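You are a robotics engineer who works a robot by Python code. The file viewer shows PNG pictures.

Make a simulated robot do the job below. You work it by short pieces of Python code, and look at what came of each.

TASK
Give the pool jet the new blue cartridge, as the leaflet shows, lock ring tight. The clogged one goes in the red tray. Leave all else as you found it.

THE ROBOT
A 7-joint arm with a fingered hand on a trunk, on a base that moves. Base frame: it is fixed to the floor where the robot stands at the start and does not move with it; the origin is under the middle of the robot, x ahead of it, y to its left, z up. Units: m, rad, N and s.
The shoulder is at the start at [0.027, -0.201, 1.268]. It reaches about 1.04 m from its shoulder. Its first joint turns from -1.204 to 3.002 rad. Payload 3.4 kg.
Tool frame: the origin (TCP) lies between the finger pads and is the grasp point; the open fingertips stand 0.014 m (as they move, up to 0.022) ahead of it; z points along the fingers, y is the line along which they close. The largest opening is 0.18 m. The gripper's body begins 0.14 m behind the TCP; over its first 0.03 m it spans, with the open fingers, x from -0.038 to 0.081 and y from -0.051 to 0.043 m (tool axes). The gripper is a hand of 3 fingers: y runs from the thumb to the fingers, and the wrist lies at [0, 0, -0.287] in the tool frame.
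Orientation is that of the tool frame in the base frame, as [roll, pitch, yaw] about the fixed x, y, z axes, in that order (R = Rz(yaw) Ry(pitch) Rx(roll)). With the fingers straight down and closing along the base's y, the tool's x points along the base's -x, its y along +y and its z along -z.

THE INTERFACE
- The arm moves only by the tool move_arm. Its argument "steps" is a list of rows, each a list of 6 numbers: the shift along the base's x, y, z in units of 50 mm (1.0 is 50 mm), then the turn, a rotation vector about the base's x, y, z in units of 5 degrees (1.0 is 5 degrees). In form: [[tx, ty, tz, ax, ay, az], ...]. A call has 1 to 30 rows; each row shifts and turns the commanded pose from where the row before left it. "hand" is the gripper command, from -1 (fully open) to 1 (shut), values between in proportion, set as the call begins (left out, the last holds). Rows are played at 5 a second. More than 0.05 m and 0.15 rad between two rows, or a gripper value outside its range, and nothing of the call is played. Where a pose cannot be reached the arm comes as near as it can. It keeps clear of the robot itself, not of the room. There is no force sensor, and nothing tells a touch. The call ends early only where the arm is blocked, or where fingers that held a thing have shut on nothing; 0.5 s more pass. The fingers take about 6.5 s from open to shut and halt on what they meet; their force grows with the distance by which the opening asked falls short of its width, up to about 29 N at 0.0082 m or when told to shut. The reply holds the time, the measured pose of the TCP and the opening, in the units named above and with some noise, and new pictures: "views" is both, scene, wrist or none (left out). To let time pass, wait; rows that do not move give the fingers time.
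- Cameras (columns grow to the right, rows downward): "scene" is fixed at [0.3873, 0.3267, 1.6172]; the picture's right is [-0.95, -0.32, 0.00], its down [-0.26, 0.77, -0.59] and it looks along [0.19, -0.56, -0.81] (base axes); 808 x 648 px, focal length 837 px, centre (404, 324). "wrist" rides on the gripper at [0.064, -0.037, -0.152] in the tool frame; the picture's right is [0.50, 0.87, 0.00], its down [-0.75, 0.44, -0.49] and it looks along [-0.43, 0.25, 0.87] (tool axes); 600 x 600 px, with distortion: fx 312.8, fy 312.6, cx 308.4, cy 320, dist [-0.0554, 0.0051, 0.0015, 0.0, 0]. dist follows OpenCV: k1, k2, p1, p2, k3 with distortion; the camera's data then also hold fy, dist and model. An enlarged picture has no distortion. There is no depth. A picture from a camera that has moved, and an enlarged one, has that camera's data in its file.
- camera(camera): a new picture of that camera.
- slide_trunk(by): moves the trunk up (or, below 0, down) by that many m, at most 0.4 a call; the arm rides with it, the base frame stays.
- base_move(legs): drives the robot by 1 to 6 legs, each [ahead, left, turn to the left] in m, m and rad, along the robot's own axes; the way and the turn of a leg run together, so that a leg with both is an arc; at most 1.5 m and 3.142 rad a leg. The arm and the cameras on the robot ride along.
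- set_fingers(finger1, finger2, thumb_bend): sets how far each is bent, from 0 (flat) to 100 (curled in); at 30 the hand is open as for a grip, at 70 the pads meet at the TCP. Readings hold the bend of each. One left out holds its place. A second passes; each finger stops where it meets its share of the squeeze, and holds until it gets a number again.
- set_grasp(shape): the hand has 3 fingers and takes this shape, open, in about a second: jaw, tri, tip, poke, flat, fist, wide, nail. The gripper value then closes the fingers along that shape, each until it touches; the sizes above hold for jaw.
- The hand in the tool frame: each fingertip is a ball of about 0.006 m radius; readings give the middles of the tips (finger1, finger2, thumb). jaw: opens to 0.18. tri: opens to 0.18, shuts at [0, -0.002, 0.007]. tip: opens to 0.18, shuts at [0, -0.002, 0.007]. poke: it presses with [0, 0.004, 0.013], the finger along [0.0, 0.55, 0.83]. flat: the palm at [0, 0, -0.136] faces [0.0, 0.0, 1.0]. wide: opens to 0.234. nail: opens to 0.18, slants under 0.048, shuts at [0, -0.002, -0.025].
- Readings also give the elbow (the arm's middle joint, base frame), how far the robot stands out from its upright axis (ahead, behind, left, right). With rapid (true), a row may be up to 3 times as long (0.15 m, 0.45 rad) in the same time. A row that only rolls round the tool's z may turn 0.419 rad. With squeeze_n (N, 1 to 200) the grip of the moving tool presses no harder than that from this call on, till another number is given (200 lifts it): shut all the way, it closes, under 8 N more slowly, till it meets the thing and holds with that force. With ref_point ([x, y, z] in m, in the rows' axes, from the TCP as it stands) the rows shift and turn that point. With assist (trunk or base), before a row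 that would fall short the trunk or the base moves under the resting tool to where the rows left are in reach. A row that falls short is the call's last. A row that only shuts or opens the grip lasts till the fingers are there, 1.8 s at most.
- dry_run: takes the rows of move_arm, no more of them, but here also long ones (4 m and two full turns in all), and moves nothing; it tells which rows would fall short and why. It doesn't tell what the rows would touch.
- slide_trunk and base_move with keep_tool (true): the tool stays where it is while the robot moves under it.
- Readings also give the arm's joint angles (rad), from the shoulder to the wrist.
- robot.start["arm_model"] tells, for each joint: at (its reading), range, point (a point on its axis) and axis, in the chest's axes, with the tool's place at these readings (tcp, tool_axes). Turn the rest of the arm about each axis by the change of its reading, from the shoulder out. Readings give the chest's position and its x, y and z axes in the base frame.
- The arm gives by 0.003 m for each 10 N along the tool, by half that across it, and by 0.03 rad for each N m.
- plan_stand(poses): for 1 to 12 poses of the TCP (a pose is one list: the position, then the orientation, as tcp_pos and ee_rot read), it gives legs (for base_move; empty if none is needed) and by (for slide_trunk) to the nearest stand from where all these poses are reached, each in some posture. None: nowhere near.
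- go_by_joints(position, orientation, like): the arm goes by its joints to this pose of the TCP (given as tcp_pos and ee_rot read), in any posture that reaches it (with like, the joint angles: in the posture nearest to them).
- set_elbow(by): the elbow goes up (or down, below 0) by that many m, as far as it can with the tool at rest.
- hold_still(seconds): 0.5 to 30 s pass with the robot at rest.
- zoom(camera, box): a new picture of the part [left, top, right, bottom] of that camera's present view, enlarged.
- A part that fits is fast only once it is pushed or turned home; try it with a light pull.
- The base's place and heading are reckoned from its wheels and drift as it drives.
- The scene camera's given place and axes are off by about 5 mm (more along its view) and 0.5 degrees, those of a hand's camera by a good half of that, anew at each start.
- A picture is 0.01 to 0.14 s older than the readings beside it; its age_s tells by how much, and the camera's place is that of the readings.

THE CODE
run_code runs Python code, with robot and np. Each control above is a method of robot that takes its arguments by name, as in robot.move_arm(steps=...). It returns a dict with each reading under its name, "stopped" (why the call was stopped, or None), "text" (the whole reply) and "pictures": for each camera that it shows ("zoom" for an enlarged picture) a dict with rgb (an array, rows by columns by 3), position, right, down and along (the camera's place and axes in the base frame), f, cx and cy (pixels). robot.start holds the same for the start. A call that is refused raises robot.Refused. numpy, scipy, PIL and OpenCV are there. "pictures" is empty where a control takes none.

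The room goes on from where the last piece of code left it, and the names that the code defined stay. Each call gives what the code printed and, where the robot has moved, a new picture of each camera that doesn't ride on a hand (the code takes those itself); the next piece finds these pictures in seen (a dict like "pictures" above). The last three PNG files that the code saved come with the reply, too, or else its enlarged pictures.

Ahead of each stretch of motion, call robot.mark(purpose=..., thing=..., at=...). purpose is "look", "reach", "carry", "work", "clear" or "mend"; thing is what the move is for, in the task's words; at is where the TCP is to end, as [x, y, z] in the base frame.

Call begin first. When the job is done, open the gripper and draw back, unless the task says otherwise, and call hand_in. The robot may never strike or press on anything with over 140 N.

Request:
begin()

```text
The code runs in /workdir/runs/start0.
t: 0.0
tcp_pos: [0.2876, -0.4383, 1.016]
ee_rot: [3.139, -0.002, 3.14]
gripper_width: 0.1799
shape: jaw
bend: [30.0, 30.0, 30.0]
fingertips: [[0.0829, 0.0483, 0.0068], [-0.0836, 0.0484, 0.0075], [0.0002, -0.0959, 0.0068]]
joint angles: [0.162, 2.388, -0.684, 2.189, -0.995, 0.822, 1.604]
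elbow: [0.0135, -0.4777, 1.5361]
trunk travel left (down, up): [-0.375, 0.168]
robot x, y, heading: [0.0014, 0.0024, -0.002]
stands out: [0.379, 0.281, 0.266, 0.578]
chest position: [0.01, -0.007, 1.2671]
chest axes: [[0.9997, 0.0001, -0.0252], [0.0, 1.0, 0.0055], [0.0252, -0.0055, 0.9997]]
at 0 s; pictures: scene
```

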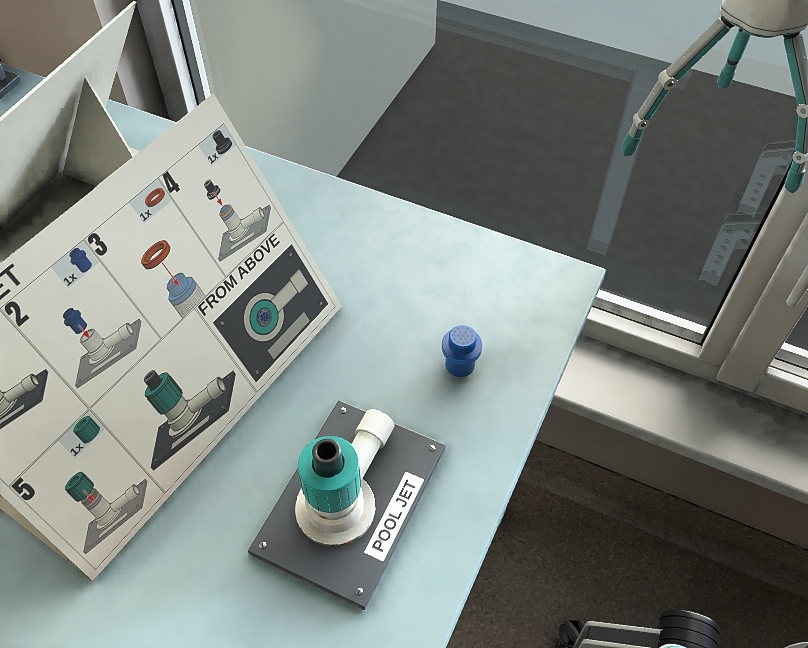

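```python
from PIL import Image
import cv2
print({k:v for k,v in robot.start.items() if k not in('pictures',)})
def sv(p,name):
    Image.fromarray(p['rgb']).save(name)
r=robot.zoom(camera='scene',box=[0,80,360,370]); sv(r['pictures']['zoom'],'a.png')
r=robot.zoom(camera='scene',box=[0,300,360,590]); sv(r['pictures']['zoom'],'b.png')
r=robot.camera(camera='wrist'); sv(r['pictures']['wrist'],'c.png')
print({k:v for k,v in r['pictures']['wrist'].items() if k!='rgb'})
```

```text
{'stopped': None, 'text': 't: 0.0\ntcp_pos: [0.2876, -0.4383, 1.016]\nee_rot: [3.139, -0.002, 3.14]\ngripper_width: 0.1799\nshape: jaw\nbend: [30.0, 30.0, 30.0]\nfingertips: [[0.0829, 0.0483, 0.0068], [-0.0836, 0.0484, 0.0075], [0.0002, -0.0959, 0.0068]]\njoint angles: [0.162, 2.388, -0.684, 2.189, -0.995, 0.822, 1.604]\nelbow: [0.0135, -0.4777, 1.5361]\ntrunk travel left (down, up): [-0.375, 0.168]\nrobot x, y, heading: [0.0014, 0.0024, -0.002]\nstands out: [0.379, 0.281, 0.266, 0.578]\nchest position: [0.01, -0.007, 1.2671]\nchest axes: [[0.9997, 0.0001, -0.0252], [0.0, 1.0, 0.0055], [0.0252, -0.0055, 0.9997]]', 't': 0.0, 'tcp_pos': [0.2876, -0.4383, 1.016], 'ee_rot': [3.139, -0.002, 3.14], 'gripper_width': 0.1799, 'shape': 'jaw', 'bend': [30.0, 30.0, 30.0], 'fingertips': [[0.0829, 0.0483, 0.0068], [-0.0836, 0.0484, 0.0075], [0.0002, -0.0959, 0.0068]], 'joint angles': [0.162, 2.388, -0.684, 2.189, -0.995, 0.822, 1.604], 'elbow': [0.0135, -0.4777, 1.5361], 'trunk travel left (down, up)': [-0.375, 0.168], 'robot x, y, heading': [0.0014, 0.0024, -0.002], 'stands out': [0.379, 0.281, 0.266, 0.578], 'chest position': [0.01, -0.007, 1.2671], 'chest axes': [[0.9997, 0.0001, -0.0252], [0.0, 1.0, 0.0055], [0.0252, -0.0055, 0.9997]], 'arm_model': {'at': [0.16197, 2.38796, -0.68399, 2.18882, -0.99519, 0.82222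, 1.60343], 'range': [[-1.15192, 2.96706], [-0.40143, 2.56563], [-2.56563, 2.56563], [0.03491, 2.51327], [-2.86234, 2.86234], [-2.00713, 2.00713], [-3.00197, 3.00197]], 'point': [[0.0186, -0.119, 0.0012], [0.0185, -0.194, 0.0016], [0.0049, -0.2725, 0.0851], [-0.0002, -0.4706, 0.2704], [0.0973, -0.495, 0.2085], [0.2761, -0.4246, 0.0478], [0.2775, -0.4251, -0.0071]], 'axis': [[-0.0001, -1.0, 0.0055], [-0.9867, -0.0008, -0.1623], [-0.1185, -0.6803, 0.7233], [0.5375, 0.5685, 0.6228], [0.7491, 0.0171, -0.6622], [-0.0322, 0.9994, -0.0106], [0.0251, -0.0097, -0.9996]], 'slides': [False, False, False, False, False, False, False], 'tcp': [0.2834, -0.4274, -0.2393], 'tool_axes': [[-0.9997, 0.0002, -0.0251], [0.0004, 1.0, -0.0097], [0.0251, -0.0097, -0.9996]]}}
{'position': array([ 0.222 , -0.4762,  1.1691]), 'right': array([-0.5002,  0.8659,  0.0012]), 'down': array([0.754 , 0.435 , 0.4921]), 'along': array([ 0.4256,  0.2471, -0.8706]), 'f': 312.8, 'cx': 308.4, 'cy': 320.0, 'fy': 312.6, 'dist': array([-0.0554,  0.0051,  0.0015,  0.    ,  0.    ]), 'model': 'radial', 'age_s': 0.035}
at 0 s; pictures: a.png, b.png, c.png
```

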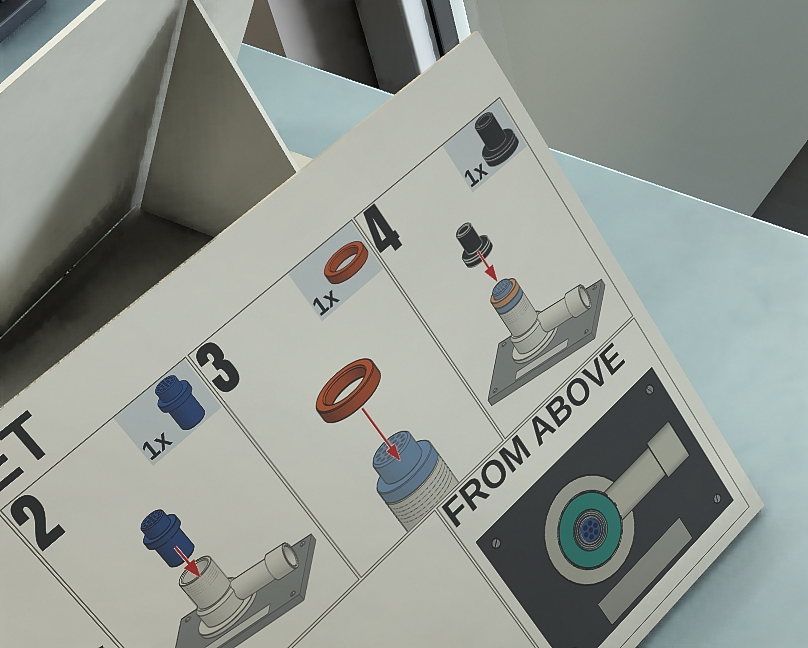

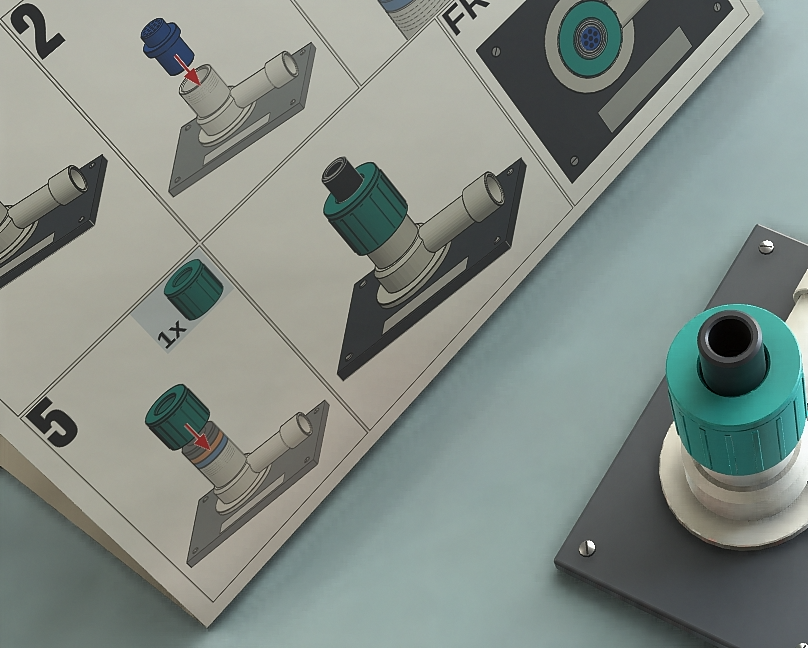

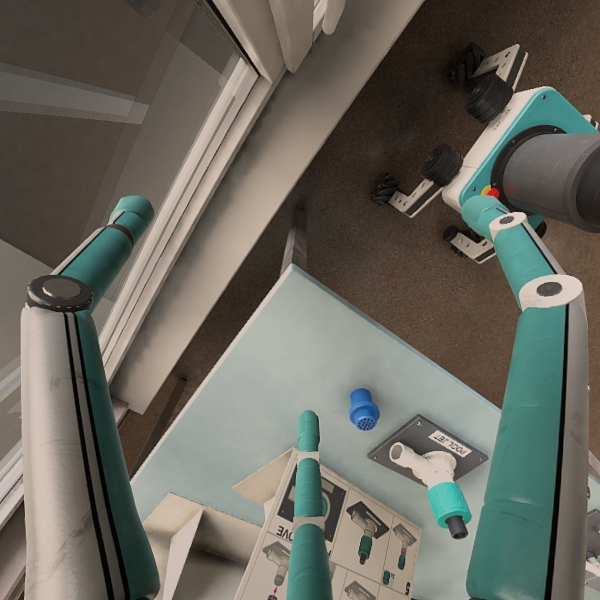

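```python
S0=robot.start['pictures']['scene']; W0=r['pictures']['wrist']
print({k:v for k,v in S0.items() if k!='rgb'})
z1=robot.zoom(camera='scene',box=[265,400,425,560])['pictures']['zoom']; sv(z1,'a.png')
print({k:v for k,v in z1.items() if k!='rgb'}, z1['rgb'].shape)
z2=robot.zoom(camera='scene',box=[400,300,530,404])['pictures']['zoom']; sv(z2,'b.png')
z3=robot.zoom(camera='wrist',box=[330,370,510,550])['pictures']['zoom']; sv(z3,'c.png')
print({k:v for k,v in z3.items() if k!='rgb'}, z3['rgb'].shape)
```

```text
{'position': array([0.3873, 0.3267, 1.6172]), 'right': array([-0.9479, -0.3185,  0.    ]), 'down': array([-0.2574,  0.766 , -0.589 ]), 'along': array([ 0.1876, -0.5583, -0.8081]), 'f': 837.1, 'cx': 404.0, 'cy': 324.0, 'age_s': 0.036}
{'position': array([0.3873, 0.3267, 1.6172]), 'right': array([-0.9479, -0.3185,  0.    ]), 'down': array([-0.2574,  0.766 , -0.589 ]), 'along': array([ 0.1876, -0.5583, -0.8081]), 'f': 3390.5, 'cx': 643.0, 'cy': -307.8, 'age_s': 0.036} (648, 808, 3)
{'position': array([ 0.222 , -0.4762,  1.1691]), 'right': array([-0.5002,  0.8659,  0.0012]), 'down': array([0.754 , 0.435 , 0.4921]), 'along': array([ 0.4256,  0.2471, -0.8706]), 'f': 978.3, 'cx': -66.1, 'cy': -156.8, 'age_s': 0.035} (600, 600, 3)
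at 0 s; pictures: a.png, b.png, c.png
```

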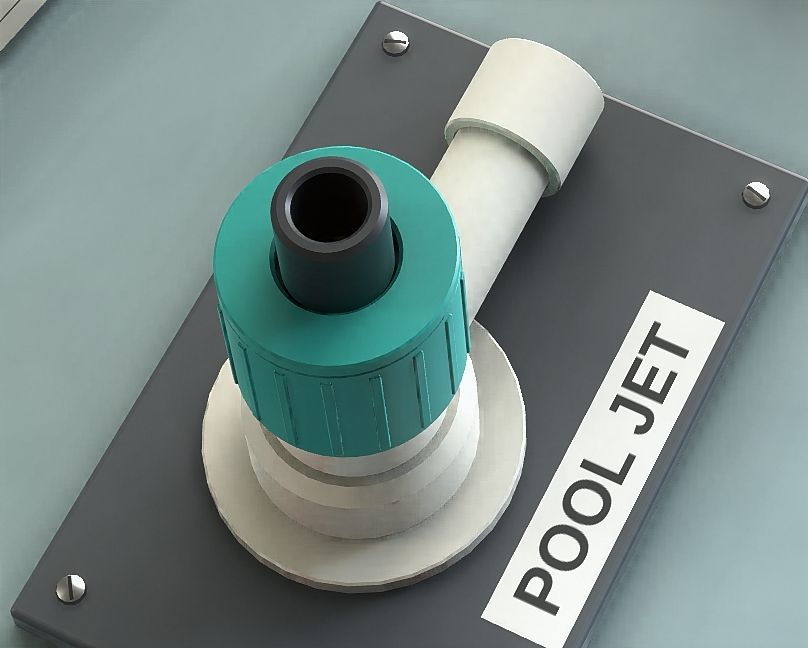

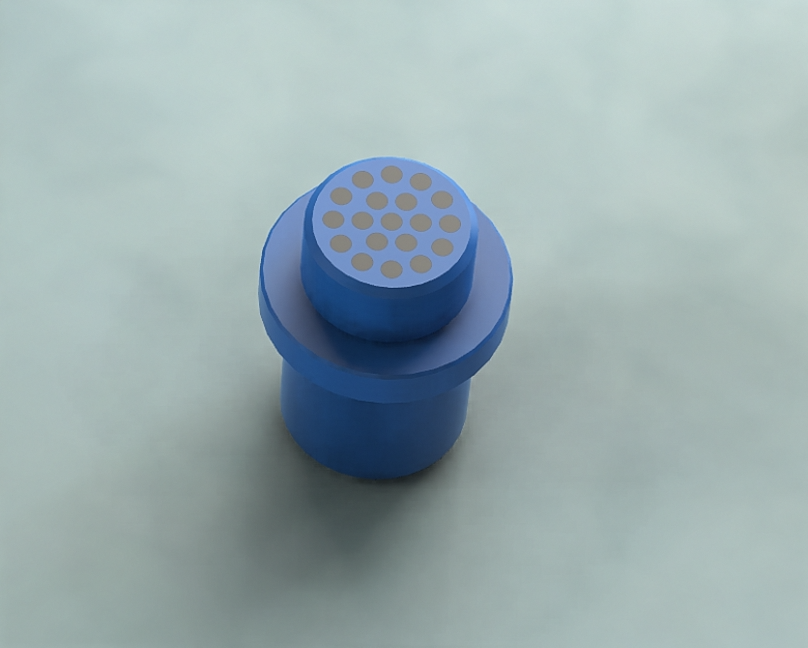

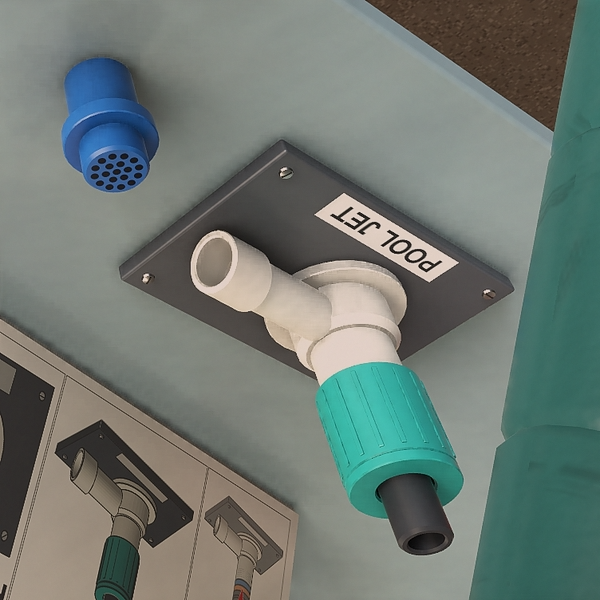

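```python
def ray(p,u,v):
    if 'dist' in p and p.get('dist') is not None:
        K=np.array([[p['f'],0,p['cx']],[0,p.get('fy',p['f']),p['cy']],[0,0,1]])
        x,y=cv2.undistortPoints(np.array([[[u,v]]],float),K,np.array(p['dist'],float))[0,0]
    else:
        x,y=(u-p['cx'])/p['f'],(v-p['cy'])/p['f']
    d=np.array(p['along'])+x*np.array(p['right'])+y*np.array(p['down'])
    return np.array(p['position'],float),d/np.linalg.norm(d)
def tri(*obs):
    A=np.zeros((3,3));b=np.zeros(3);rs=[]
    for p,u,v in obs:
        o,d=ray(p,u,v);M=np.eye(3)-np.outer(d,d);A+=M;b+=M@o;rs.append((o,M))
    X=np.linalg.solve(A,b)
    return X,[float(np.linalg.norm(M@(X-o))) for o,M in rs]
def onz(p,u,v,z):
    o,d=ray(p,u,v);return o+d*(z-o[2])/d[2]
def proj(p,X):
    X=np.atleast_2d(X)-np.array(p['position'])
    c=np.stack([X@np.array(p['right']),X@np.array(p['down']),X@np.array(p['along'])],1)
    if p.get('dist') is not None:
        K=np.array([[p['f'],0,p['cx']],[0,p.get('fy',p['f']),p['cy']],[0,0,1]])
        return cv2.projectPoints(c,np.zeros(3),np.zeros(3),K,np.array(p['dist'],float))[0][:,0]
    return np.stack([p['cx']+p['f']*c[:,0]/c[:,2],p['cy']+p['f']*c[:,1]/c[:,2]],1)
np.set_printoptions(precision=4,suppress=True)
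for n,a,b in [('nozzle top',(z1,330,204),(z3,427,543)),('screwA',(z1,396,42),(z3,148,279)),('screwB',(z1,756,193),(z3,286,173)),('cart top',(z2,391,222),(z3,116,171))]:
    print(n,tri(a,b))
print('screwD',tri((S0,360,591),(z3,489,294)))
print('table corner',tri((S0,605,268),(W0,292,264)))
print('plate corner',tri((S0,445,443),(z3,283,141)))
```

```text
nozzle top (array([0.5696, 0.0059, 0.9184]), [0.0018983100602362984, 0.001898310060236227])
screwA (array([ 0.6054, -0.1074,  0.7882]), [0.0015897437082367711, 0.0015897437082367624])
screwB (array([ 0.4947, -0.0945,  0.7879]), [0.002037306450960384, 0.002037306450960356])
cart top (array([ 0.498 , -0.2165,  0.8382]), [0.0013897429756253642, 0.0013897429756253444])
screwD (array([0.5144, 0.0801, 0.788 ]), [0.002313024658205933, 0.002313024658206119])
table corner (array([ 0.358 , -0.4262,  0.7707]), [0.004603670769176112, 0.0046036707691760525])
plate corner (array([ 0.4818, -0.1068,  0.7824]), [0.0036321590385452194, 0.003632159038545368])
at 0 s; pictures: none, as the robot has not moved
```

```python
z4=robot.zoom(camera='wrist',box=[400,400,600,600])['pictures']['zoom']; sv(z4,'a.png')
z5=robot.zoom(camera='wrist',box=[230,410,420,600])['pictures']['zoom']; sv(z5,'b.png')
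z6=robot.zoom(camera='scene',box=[90,110,290,330])['pictures']['zoom']; sv(z6,'c.png')
for n,uv in [('leaf bl',(94,580)),('leaf br',(341,308)),('plate1',(249,551)),('plate2',(364,609)),('plate3',(445,447)),('plate4',(340,404)),('edge',(448,646)),('corner',(605,268)),('edge2',(250,146))]:
    print(n,onz(S0,*uv,0.775))
print(tri((S0,341,308),(W0,295,448)))
import inspect
print([m for m in dir(robot) if not m.startswith('_')])
```

```text
leaf bl [0.7793 0.1511 0.775 ]
leaf br [ 0.6662 -0.2535  0.775 ]
plate1 [0.6425 0.0729 0.775 ]
plate2 [0.5086 0.091  0.775 ]
plate3 [ 0.4846 -0.1076  0.775 ]
plate4 [ 0.6167 -0.1222  0.775 ]
edge [0.4189 0.0985 0.775 ]
corner [ 0.3623 -0.4249  0.775 ]
edge2 [ 0.9013 -0.4905  0.775 ]
(array([ 0.6641, -0.2496,  0.7803]), [0.0003621117393096774, 0.00036211173930984065])
['Refused', 'start']
at 0 s; pictures: a.png, b.png, c.png
```

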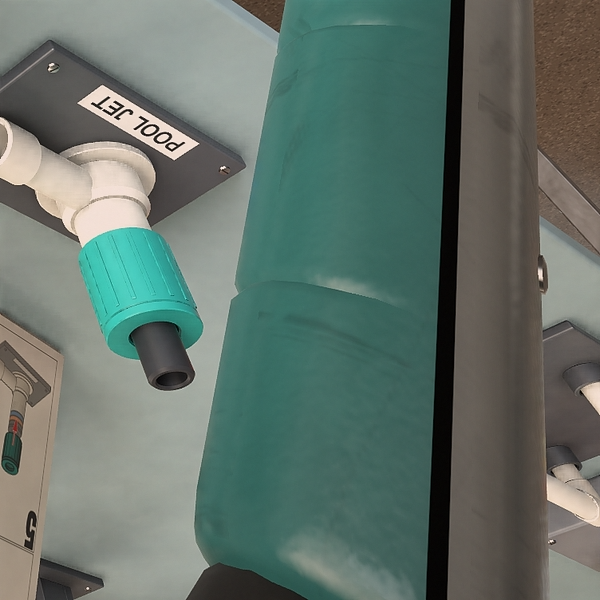

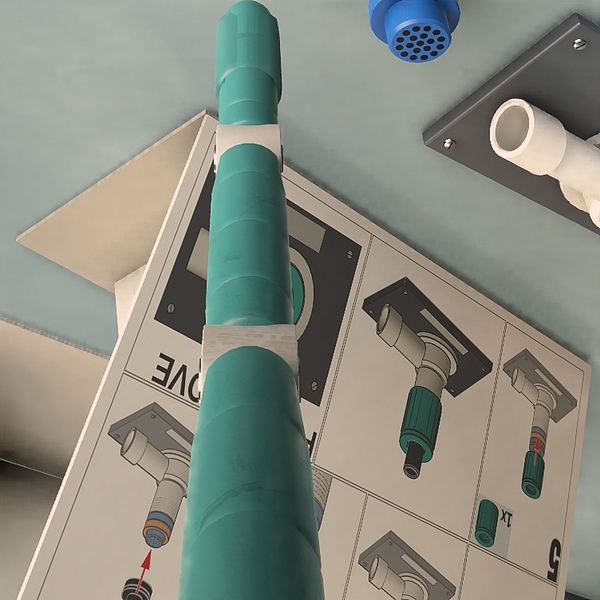

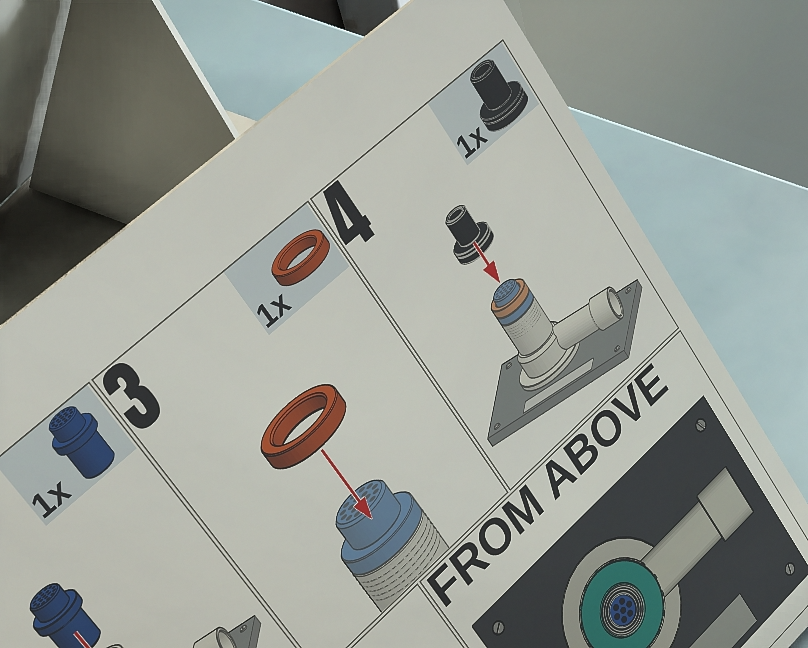

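```python
from scipy.spatial.transform import Rotation as Rot
last=dict(robot.start)
def Rdown(yaw): return Rot.from_euler('xyz',[np.pi,0,yaw])
def show(r):
    global last
    last=r
    print({k:r.get(k) for k in ['t','stopped','tcp_pos','ee_rot','gripper_width','bend','fingertips','joint angles','elbow']})
def rows_to(p0,R0,p1,R1,n):
    dp=(np.array(p1)-p0)/n/0.05
    rv=(R1*R0.inv()).as_rotvec()/n/np.radians(5)
    return [list(dp)+list(rv)]*n
p0=np.array(last['tcp_pos']);R0=Rot.from_euler('xyz',last['ee_rot'])
for yaw in [np.pi,np.pi-0.5,np.pi-1.0]:
    d=robot.dry_run(steps=rows_to(p0,R0,[0.57,0.006,1.0],Rdown(yaw),15)+[[0,0,-0.5,0,0,0]]*5)
    print(d)
```

```text
{'stopped': None, 'text': 'every row is in reach\nfingertips at the last pose, as now bent (base frame): [[0.485, 0.054, 0.869], [0.651, 0.055, 0.869], [0.568, -0.089, 0.869]]', 'every row is in reach': '', 'fingertips at the last pose, as now bent (base frame)': [[0.485, 0.054, 0.869], [0.651, 0.055, 0.869], [0.568, -0.089, 0.869]], 'pictures': {}}
{'stopped': None, 'text': 'every row is in reach\nfingertips at the last pose, as now bent (base frame): [[0.518, 0.088, 0.869], [0.664, 0.009, 0.869], [0.522, -0.078, 0.869]]', 'every row is in reach': '', 'fingertips at the last pose, as now bent (base frame)': [[0.518, 0.088, 0.869], [0.664, 0.009, 0.869], [0.522, -0.078, 0.869]], 'pictures': {}}
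{'stopped': None, 'text': 'would fall short: row 10, 11, 12, 13, 14, 15, 17, 19 (row 10: joint 2, 7 at its end (1 is at the shoulder); short by 0.011 m and 0.017 rad; another posture of the arm reaches the last pose; with assist the robot looks for a place from which the rows are in reach)\nfingertips at the last pose, as now bent (base frame): [[0.563, 0.102, 0.869], [0.653, -0.037, 0.869], [0.487, -0.046, 0.869]]', 'would fall short': 'row 10, 11, 12, 13, 14, 15, 17, 19 (row 10: joint 2, 7 at its end (1 is at the shoulder); short by 0.011 m and 0.017 rad; another posture of the arm reaches the last pose; with assist the robot looks for a place from which the rows are in reach)', 'fingertips at the last pose, as now bent (base frame)': [[0.563, 0.102, 0.869], [0.653, -0.037, 0.869], [0.487, -0.046, 0.869]], 'pictures': {}}
at 0 s; pictures: scene
```

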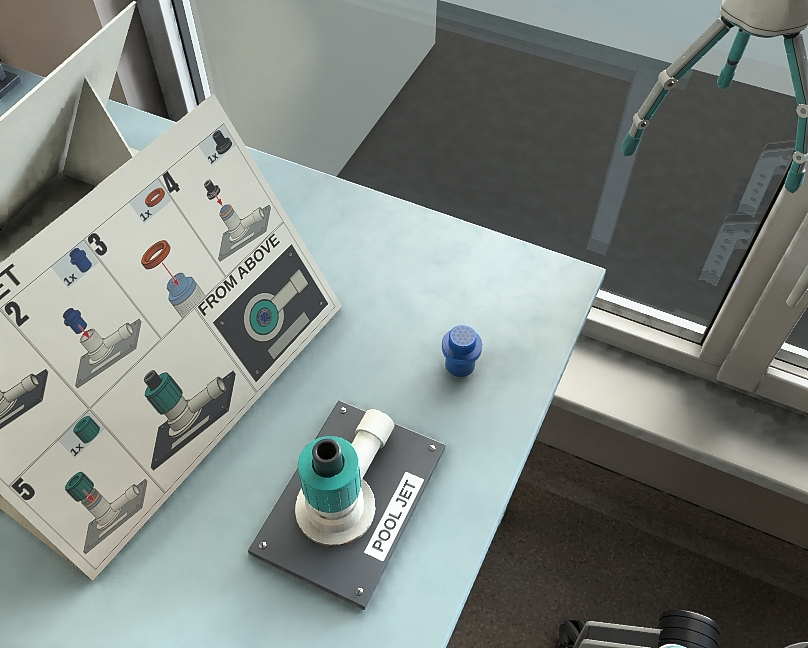

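```python
cmd={'p':np.array([0.2876,-0.4383,1.016]),'R':Rot.from_euler('xyz',[3.139,-0.002,3.14]),'yaw':3.14}
def hw(w): return float(np.clip(1-w/0.09,-1,1))
def ease(n):
    if n<=2: return np.arange(1,n+1)/n
    k=min(3,n//2)
    w=np.array([min(1,(i+1)/(k+0.5),(n-i)/(k+0.5)) for i in range(n)])
    return np.cumsum(w)/w.sum()
def plan(pts,yaw=None,v=0.035,w=0.14,rnd=0.03):
    # path through pts (corners rounded), yaw turned on the way
    P=[cmd['p']]+[np.array(p,float) for p in pts]
    Q=[P[0]]
    for i in range(1,len(P)-1):
        a,b,c=P[i-1],P[i],P[i+1]
        r=min(rnd,0.5*np.linalg.norm(b-a),0.5*np.linalg.norm(c-b))
        s=b+(a-b)/np.linalg.norm(a-b)*r;e=b+(c-b)/np.linalg.norm(c-b)*r
        for t in np.linspace(0,1,9): Q.append((1-t)**2*s+2*t*(1-t)*b+t*t*e)
    Q.append(P[-1]);Q=np.array(Q)
    L=np.r_[0,np.cumsum(np.linalg.norm(np.diff(Q,axis=0),axis=1))]
    y0=cmd['yaw'];y1=y0 if yaw is None else yaw
    n=1
    while True:
        s=ease(n);m=np.diff(np.r_[0,s]).max()
        if m*L[-1]<=v and m*abs(y1-y0)<=w: break
        n+=1
    return [(np.array([np.interp(t*L[-1],L,Q[:,j]) for j in range(3)]),y0+t*(y1-y0)) for t in s]
def torows(path):
    p,R=cmd['p'],cmd['R'];rows=[]
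    for q,y in path:
        R1=Rdown(y)
        rows.append([float(x) for x in np.r_[(q-p)/0.05,(R1*R.inv()).as_rotvec()/np.radians(5)]]);p,R=q,R1
    return rows
def play(path,width=None,views=None,quiet=False,**kw):
    global last
    for i in range(0,len(path),30):
        part=path[i:i+30];a=dict(kw)
        if width is not None: a['hand']=hw(width)
        if views and i+30>=len(path): a['views']=views
        r=robot.move_arm(steps=torows(part),**a)
        cmd['p']=part[-1][0];cmd['yaw']=part[-1][1];cmd['R']=Rdown(part[-1][1]);last=r
        if r['stopped']:
            print('STOPPED',r['text']);break
    if not quiet: show(r)
    return r
def go(pts,yaw=None,v=0.035,w=0.14,rnd=0.03,**kw): return play(plan(pts,yaw,v,w,rnd),**kw)
robot.mark(purpose='reach',thing='lock ring',at=[0.57,0.006,0.88])
r=go([[0.569,0.006,0.99]],yaw=np.pi,v=0.04,width=0.10,views='both')
W1=r['pictures']['wrist'];sv(W1,'a.png');print(r['text'])
```

```text
STOPPED t: 1.8
tcp_pos: [0.2858, -0.4357, 1.0177]
ee_rot: [3.141, -0.002, 3.14]
gripper_width: 0.1799
shape: jaw
bend: [30.0, 30.0, 30.0]
fingertips: [[0.0829, 0.0483, 0.0068], [-0.0836, 0.0484, 0.0075], [0.0002, -0.0959, 0.0068]]
joint angles: [0.229, 2.318, -0.688, 2.175, -1.065, 0.899, 1.649]
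elbow: [0.003, -0.4988, 1.5143]
joints allow a turn about the tool's z of: [1.571, -4.887]
trunk travel left (down, up): [-0.374, 0.168]
robot x, y, heading: [-0.0004, -0.0017, -0.003]
stands out: [0.378, 0.281, 0.266, 0.582]
chest position: [0.0087, 0.0012, 1.268]
chest axes: [[0.9997, 0.0002, -0.0248], [-0.0002, 1.0, -0.0003], [0.0248, 0.0003, 0.9997]]
stopped in row 1: the arm was blocked; the commanded pose is now the measured one
{'t': 1.8, 'stopped': 'stopped in row 1: the arm was blocked; the commanded pose is now the measured one', 'tcp_pos': [0.2858, -0.4357, 1.0177], 'ee_rot': [3.141, -0.002, 3.14], 'gripper_width': 0.1799, 'bend': [30.0, 30.0, 30.0], 'fingertips': [[0.0829, 0.0483, 0.0068], [-0.0836, 0.0484, 0.0075], [0.0002, -0.0959, 0.0068]], 'joint angles': [0.229, 2.318, -0.688, 2.175, -1.065, 0.899, 1.649], 'elbow': [0.003, -0.4988, 1.5143]}
t: 1.8
tcp_pos: [0.2858, -0.4357, 1.0177]
ee_rot: [3.141, -0.002, 3.14]
gripper_width: 0.1799
shape: jaw
bend: [30.0, 30.0, 30.0]
fingertips: [[0.0829, 0.0483, 0.0068], [-0.0836, 0.0484, 0.0075], [0.0002, -0.0959, 0.0068]]
joint angles: [0.229, 2.318, -0.688, 2.175, -1.065, 0.899, 1.649]
elbow: [0.003, -0.4988, 1.5143]
joints allow a turn about the tool's z of: [1.571, -4.887]
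trunk travel left (down, up): [-0.374, 0.168]
robot x, y, heading: [-0.0004, -0.0017, -0.003]
stands out: [0.378, 0.281, 0.266, 0.582]
chest position: [0.0087, 0.0012, 1.268]
chest axes: [[0.9997, 0.0002, -0.0248], [-0.0002, 1.0, -0.0003], [0.0248, 0.0003, 0.9997]]
stopped in row 1: the arm was blocked; the commanded pose is now the measured one
at 2 s; pictures: scene, a.png
```

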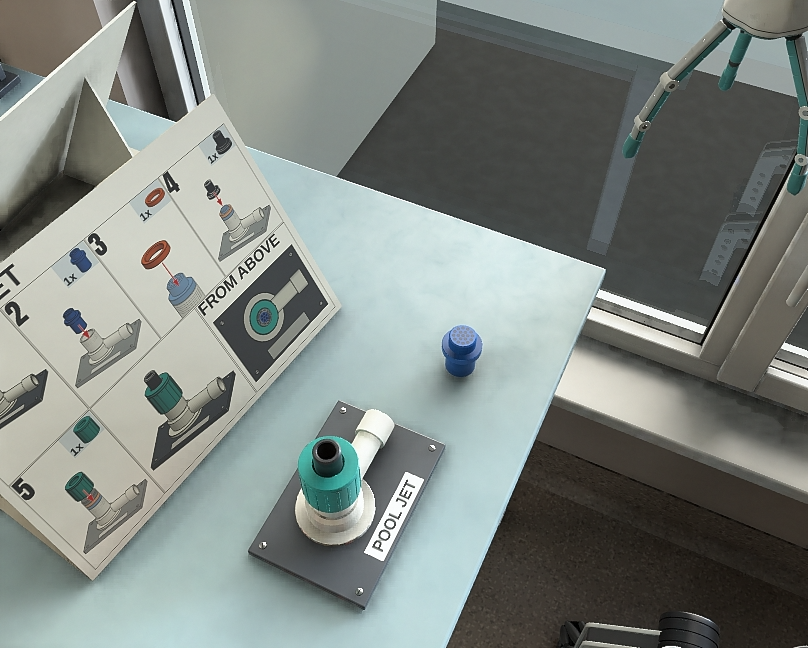

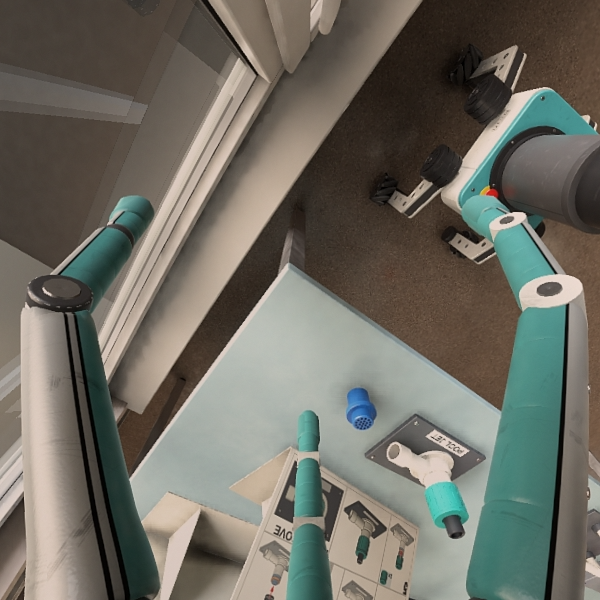

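```python
def sync(r=None):
    r=r or last
    cmd['p']=np.array(r['tcp_pos']);cmd['R']=Rot.from_euler('xyz',r['ee_rot'])
    y=r['ee_rot'][2];cmd['yaw']=y+2*np.pi*round((cmd['yaw']-y)/(2*np.pi))
sync()
za=robot.zoom(camera='wrist',box=[180,0,440,260])['pictures']['zoom']; sv(za,'a.png')
zb=robot.zoom(camera='scene',box=[508,200,808,648])['pictures']['zoom']; sv(zb,'b.png')
for uv in [(599,240),(599,300),(599,400),(582,452),(599,470),(599,0),(599,110),(299,205),(375,190),(447,232)]:
    print(uv,onz(W1,*uv,0))
for uv in [(460,647),(560,640),(807,647)]:
    print(uv,onz(S0,*uv,0))
print(robot.plan_stand(poses=[[0.57,0.006,0.88,np.pi,0,np.pi],[0.5,-0.2165,0.8,np.pi,0,np.pi],[0.55,0.35,0.82,np.pi,0,-2]]))
```

```text
(599, 240) [-0.0974  0.6731  0.    ]
(599, 300) [0.0693 0.9092 0.    ]
(599, 400) [0.4378 1.4544 0.    ]
(582, 452) [0.7559 1.7564 0.    ]
(599, 470) [0.8139 2.0318 0.    ]
(599, 0) [-0.5687  0.0593  0.    ]
(599, 110) [-0.3806  0.294   0.    ]
(299, 205) [ 0.3965 -0.4042  0.    ]
(375, 190) [ 0.2174 -0.198   0.    ]
(447, 232) [0.1997 0.1235 0.    ]
(460, 647) [ 0.4261 -0.117   0.    ]
(560, 640) [ 0.252  -0.1888  0.    ]
(807, 647) [-0.1876 -0.3232  0.    ]
{'stopped': None, 'text': 'legs: [[0.15, 0.15, 0.0]]\nby: 0.0', 'legs': [[0.15, 0.15, 0.0]], 'by': 0.0, 'pictures': {}}
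at 2 s; pictures: scene, a.png, b.png
```

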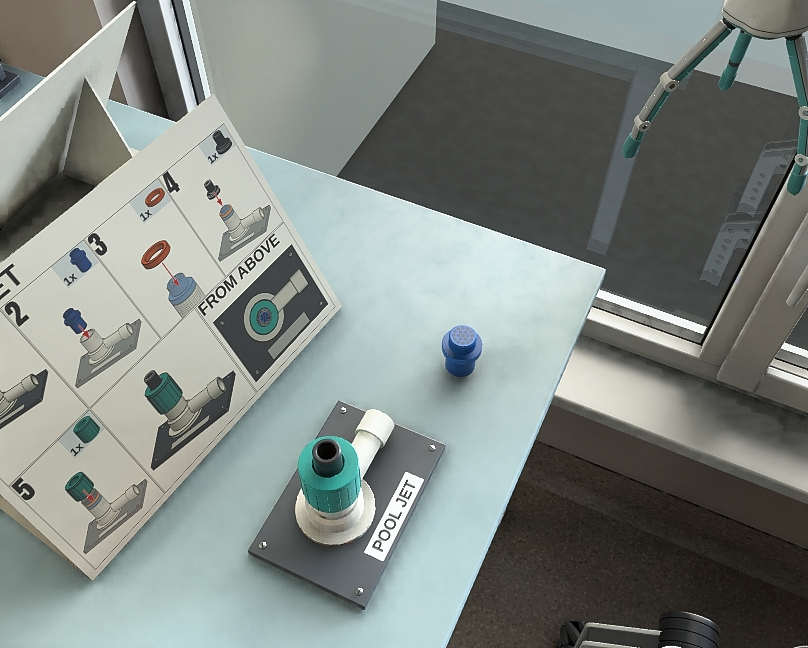

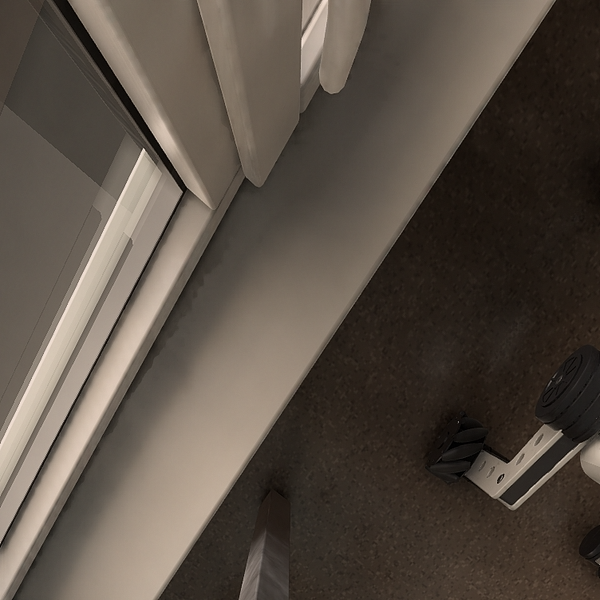

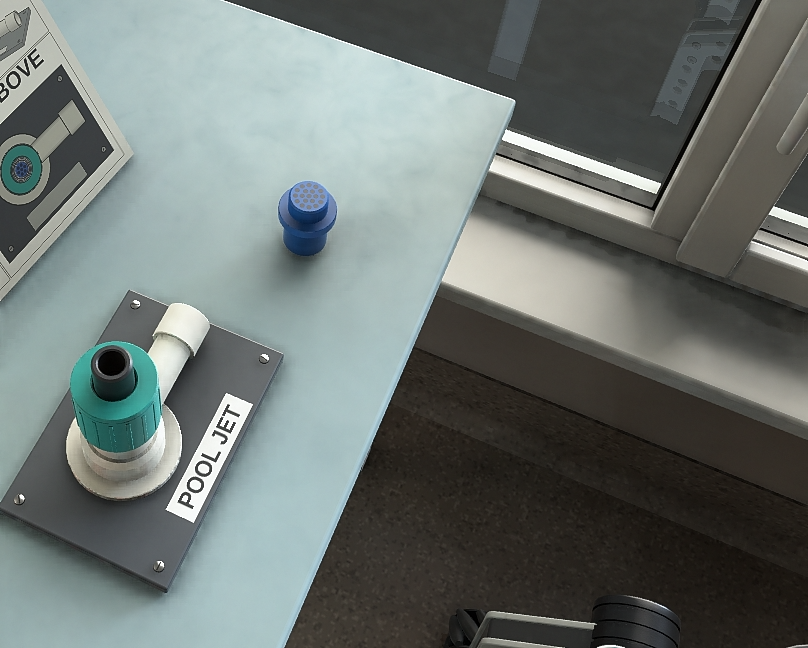

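```python
robot.mark(purpose='reach',thing='lock ring',at=[0.326,-0.186,1.017])
r=robot.base_move(legs=[[0.04,0.25,0.0]]);last=r;print(r['text'])
print({k:v for k,v in r['pictures']['scene'].items() if k!='rgb'})
W2=robot.camera(camera='wrist')['pictures']['wrist'];sv(W2,'a.png')
```

```text
t: 4.3
tcp_pos: [0.328, -0.1809, 1.0161]
ee_rot: [3.139, -0.002, 3.139]
gripper_width: 0.1799
shape: jaw
bend: [30.0, 30.0, 30.0]
fingertips: [[0.0829, 0.0483, 0.0068], [-0.0836, 0.0484, 0.0075], [0.0002, -0.0959, 0.0068]]
joint angles: [0.251, 2.293, -0.665, 2.185, -1.098, 0.935, 1.696]
elbow: [0.0419, -0.2473, 1.5073]
trunk travel left (down, up): [-0.374, 0.168]
robot x, y, heading: [0.0436, 0.2532, -0.0]
stands out: [0.378, 0.285, 0.271, 0.59]
chest position: [0.0514, 0.2492, 1.2672]
chest axes: [[0.9997, -0.0013, -0.0254], [0.0015, 1.0, 0.0054], [0.0254, -0.0054, 0.9997]]
{'position': array([0.3873, 0.3267, 1.6172]), 'right': array([-0.9479, -0.3185,  0.    ]), 'down': array([-0.2574,  0.766 , -0.589 ]), 'along': array([ 0.1876, -0.5583, -0.8081]), 'f': 837.1, 'cx': 404.0, 'cy': 324.0, 'age_s': 0.041}
at 4 s; pictures: scene, a.png
```

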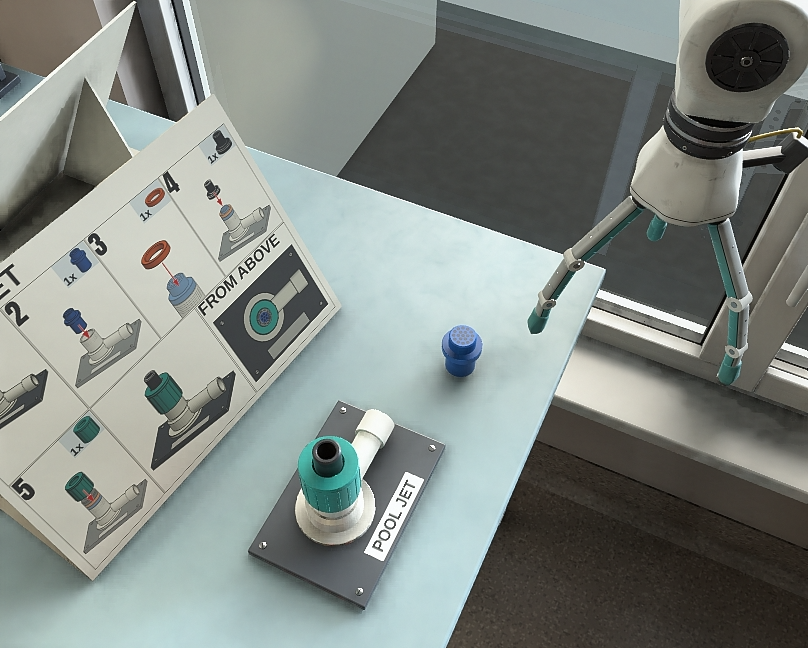

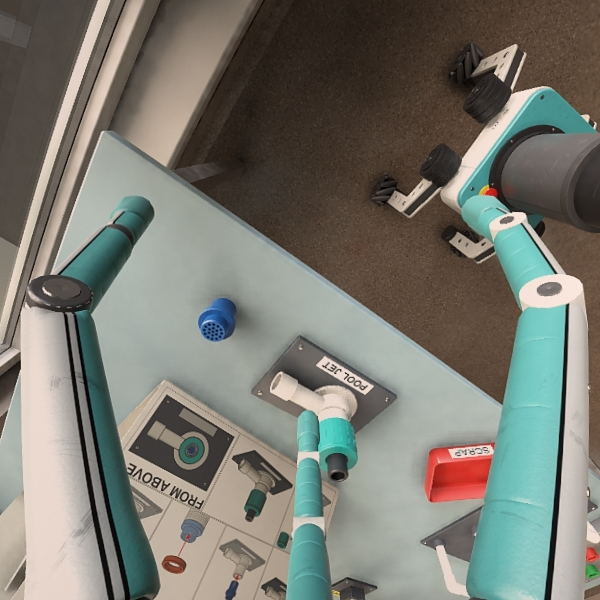

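```python
sync()
def zm(cam,box,name=None):
    p=robot.zoom(camera=cam,box=[int(round(b)) for b in box])['pictures']['zoom']
    if name: sv(p,name)
    return p
z2a=zm('wrist',[240,325,405,490],'a.png')
z2b=zm('wrist',[165,270,265,370],'b.png')
z2c=zm('wrist',[400,410,530,540],'c.png')
for uv in [(430,448),(426,502),(495,445),(485,498)]: print(onz(W2,*uv,0.79))
for yaw in [np.pi,2.8,2.5,2.3]:
    d=robot.dry_run(steps=torows(plan([[0.569,0.006,0.99],[0.569,0.006,0.88]],yaw)))
    print(yaw,d['text'])
```

```text
[0.5718 0.2207 0.79  ]
[0.7117 0.3339 0.79  ]
[0.5065 0.3253 0.79  ]
[0.6403 0.4411 0.79  ]
3.141592653589793 every row is in reach
fingertips at the last pose, as now bent (base frame): [[0.484, 0.055, 0.875], [0.65, 0.056, 0.875], [0.567, -0.089, 0.875]]
2.8 every row is in reach
fingertips at the last pose, as now bent (base frame): [[0.505, 0.08, 0.875], [0.662, 0.025, 0.875], [0.535, -0.083, 0.875]]
2.5 every row is in reach
fingertips at the last pose, as now bent (base frame): [[0.529, 0.096, 0.875], [0.663, -0.004, 0.875], [0.51, -0.069, 0.875]]
2.3 every row is in reach
fingertips at the last pose, as now bent (base frame): [[0.548, 0.101, 0.875], [0.658, -0.022, 0.875], [0.496, -0.057, 0.875]]
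at 4 s; pictures: scene, a.png, b.png, c.png
```

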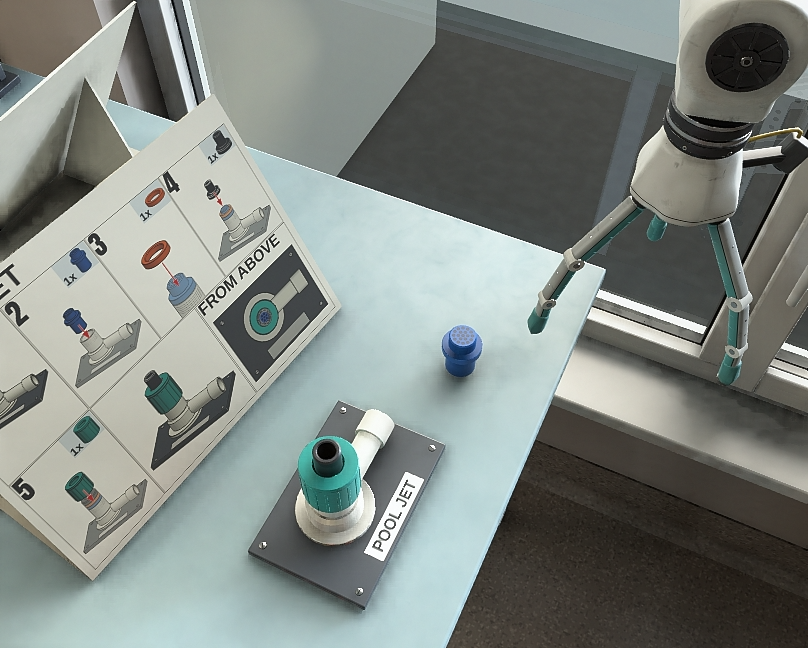

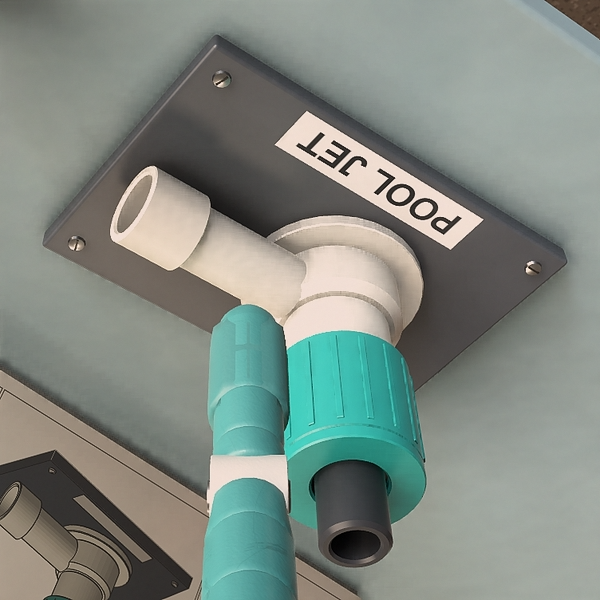

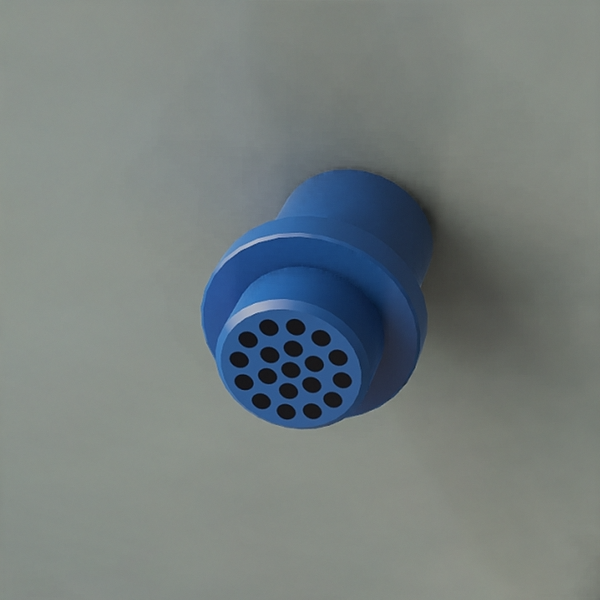

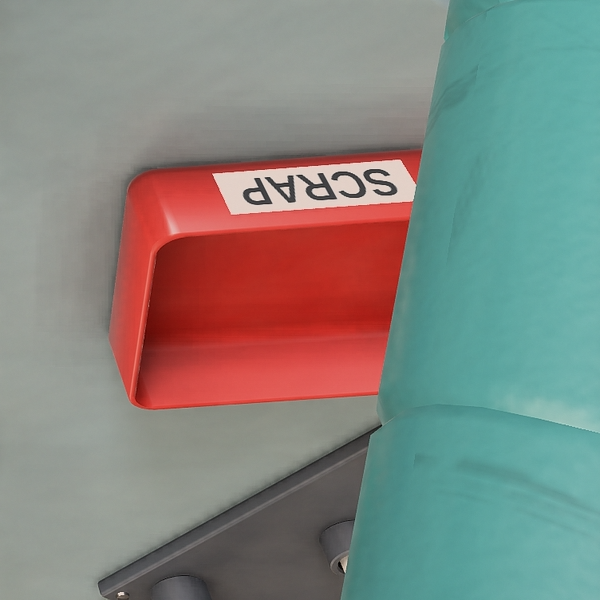

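```python
for n,a,b in [('nozzle top',(z1,330,204),(z2a,355,544)),('screwA',(z1,396,42),(z2a,76,243)),('screwB',(z1,756,193),(z2a,222,79)),('cart top',(z2,391,222),(z2b,290.5,370))]:
    print(n,tri(a,b))
robot.mark(purpose='reach',thing='lock ring',at=[0.57,0.006,0.88])
r=go([[0.57,0.007,0.975]],yaw=2.7,v=0.04,width=0.10,views='wrist')
W3=r['pictures']['wrist'];sv(W3,'a.png');print(r['text'])
```

```text
nozzle top (array([0.5714, 0.0044, 0.9168]), [0.000490380248134933, 0.0004903802481348268])
screwA (array([ 0.6072, -0.1093,  0.7865]), [9.429330672855925e-05, 9.429330672847068e-05])
screwB (array([ 0.4963, -0.096 ,  0.7864]), [0.0005530828029880163, 0.0005530828029881252])
cart top (array([ 0.4998, -0.2188,  0.8366]), [0.00037755301176422537, 0.0003775530117644913])
{'t': 7.8, 'stopped': None, 'tcp_pos': [0.5668, 0.0103, 0.9757], 'ee_rot': [-3.137, -0.004, 2.703], 'gripper_width': 0.1007, 'bend': [48.0, 48.0, 48.0], 'fingertips': [[0.0486, 0.0278, 0.0085], [-0.0489, 0.0274, 0.0082], [0.0002, -0.0563, 0.0076]], 'joint angles': [-0.831, 2.473, 0.459, 1.698, -1.005, 0.984, 2.546], 'elbow': [0.3218, -0.1744, 1.4488]}
t: 7.8
tcp_pos: [0.5668, 0.0103, 0.9757]
ee_rot: [-3.137, -0.004, 2.703]
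gripper_width: 0.1007
shape: jaw
bend: [48.0, 48.0, 48.0]
fingertips: [[0.0486, 0.0278, 0.0085], [-0.0489, 0.0274, 0.0082], [0.0002, -0.0563, 0.0076]]
joint angles: [-0.831, 2.473, 0.459, 1.698, -1.005, 0.984, 2.546]
elbow: [0.3218, -0.1744, 1.4488]
joints allow a turn about the tool's z of: [0.524, -5.585]
trunk travel left (down, up): [-0.374, 0.168]
robot x, y, heading: [0.0434, 0.253, -0.002]
stands out: [0.619, 0.283, 0.271, 0.52]
chest position: [0.0541, 0.2503, 1.2673]
chest axes: [[0.9996, -0.0013, -0.0273], [0.0015, 1.0, 0.0044], [0.0273, -0.0044, 0.9996]]
at 8 s; pictures: scene, a.png
```

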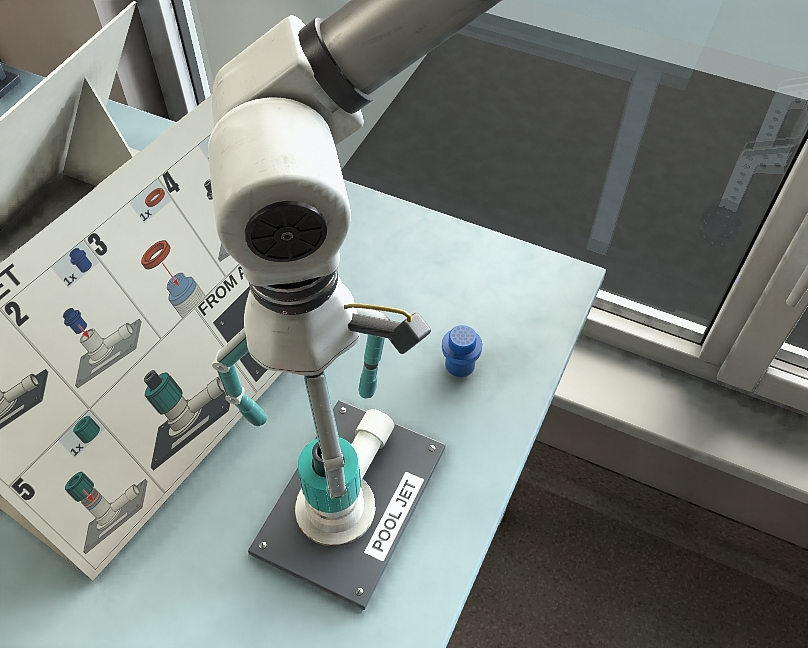

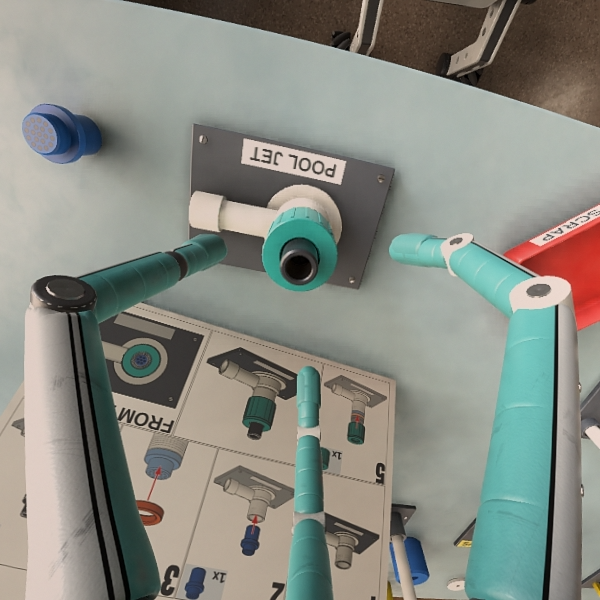

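```python
z3a=zm('wrist',[180,100,410,330],'a.png')
z3b=zm('wrist',[250,195,350,295],'b.png')
z3c=zm('wrist',[10,80,115,185])
z3d=zm('wrist',[130,330,400,600],'c.png')
for i in range(4):
    rr=robot.camera(camera='wrist');print(rr['text'],rr['pictures']['wrist']['position'],rr['pictures']['wrist']['along'])
print(z3a['position'],W3['position'])
```

```text
taken [0.4928 0.0019 1.1296] [ 0.4871  0.0418 -0.8724]
taken [0.4928 0.0019 1.1296] [ 0.4871  0.0418 -0.8724]
taken [0.4928 0.0019 1.1296] [ 0.4871  0.0418 -0.8724]
taken [0.4928 0.0019 1.1296] [ 0.4871  0.0418 -0.8724]
[0.4928 0.0019 1.1296] [0.4928 0.0019 1.1296]
at 8 s; pictures: a.png, b.png, c.png
```

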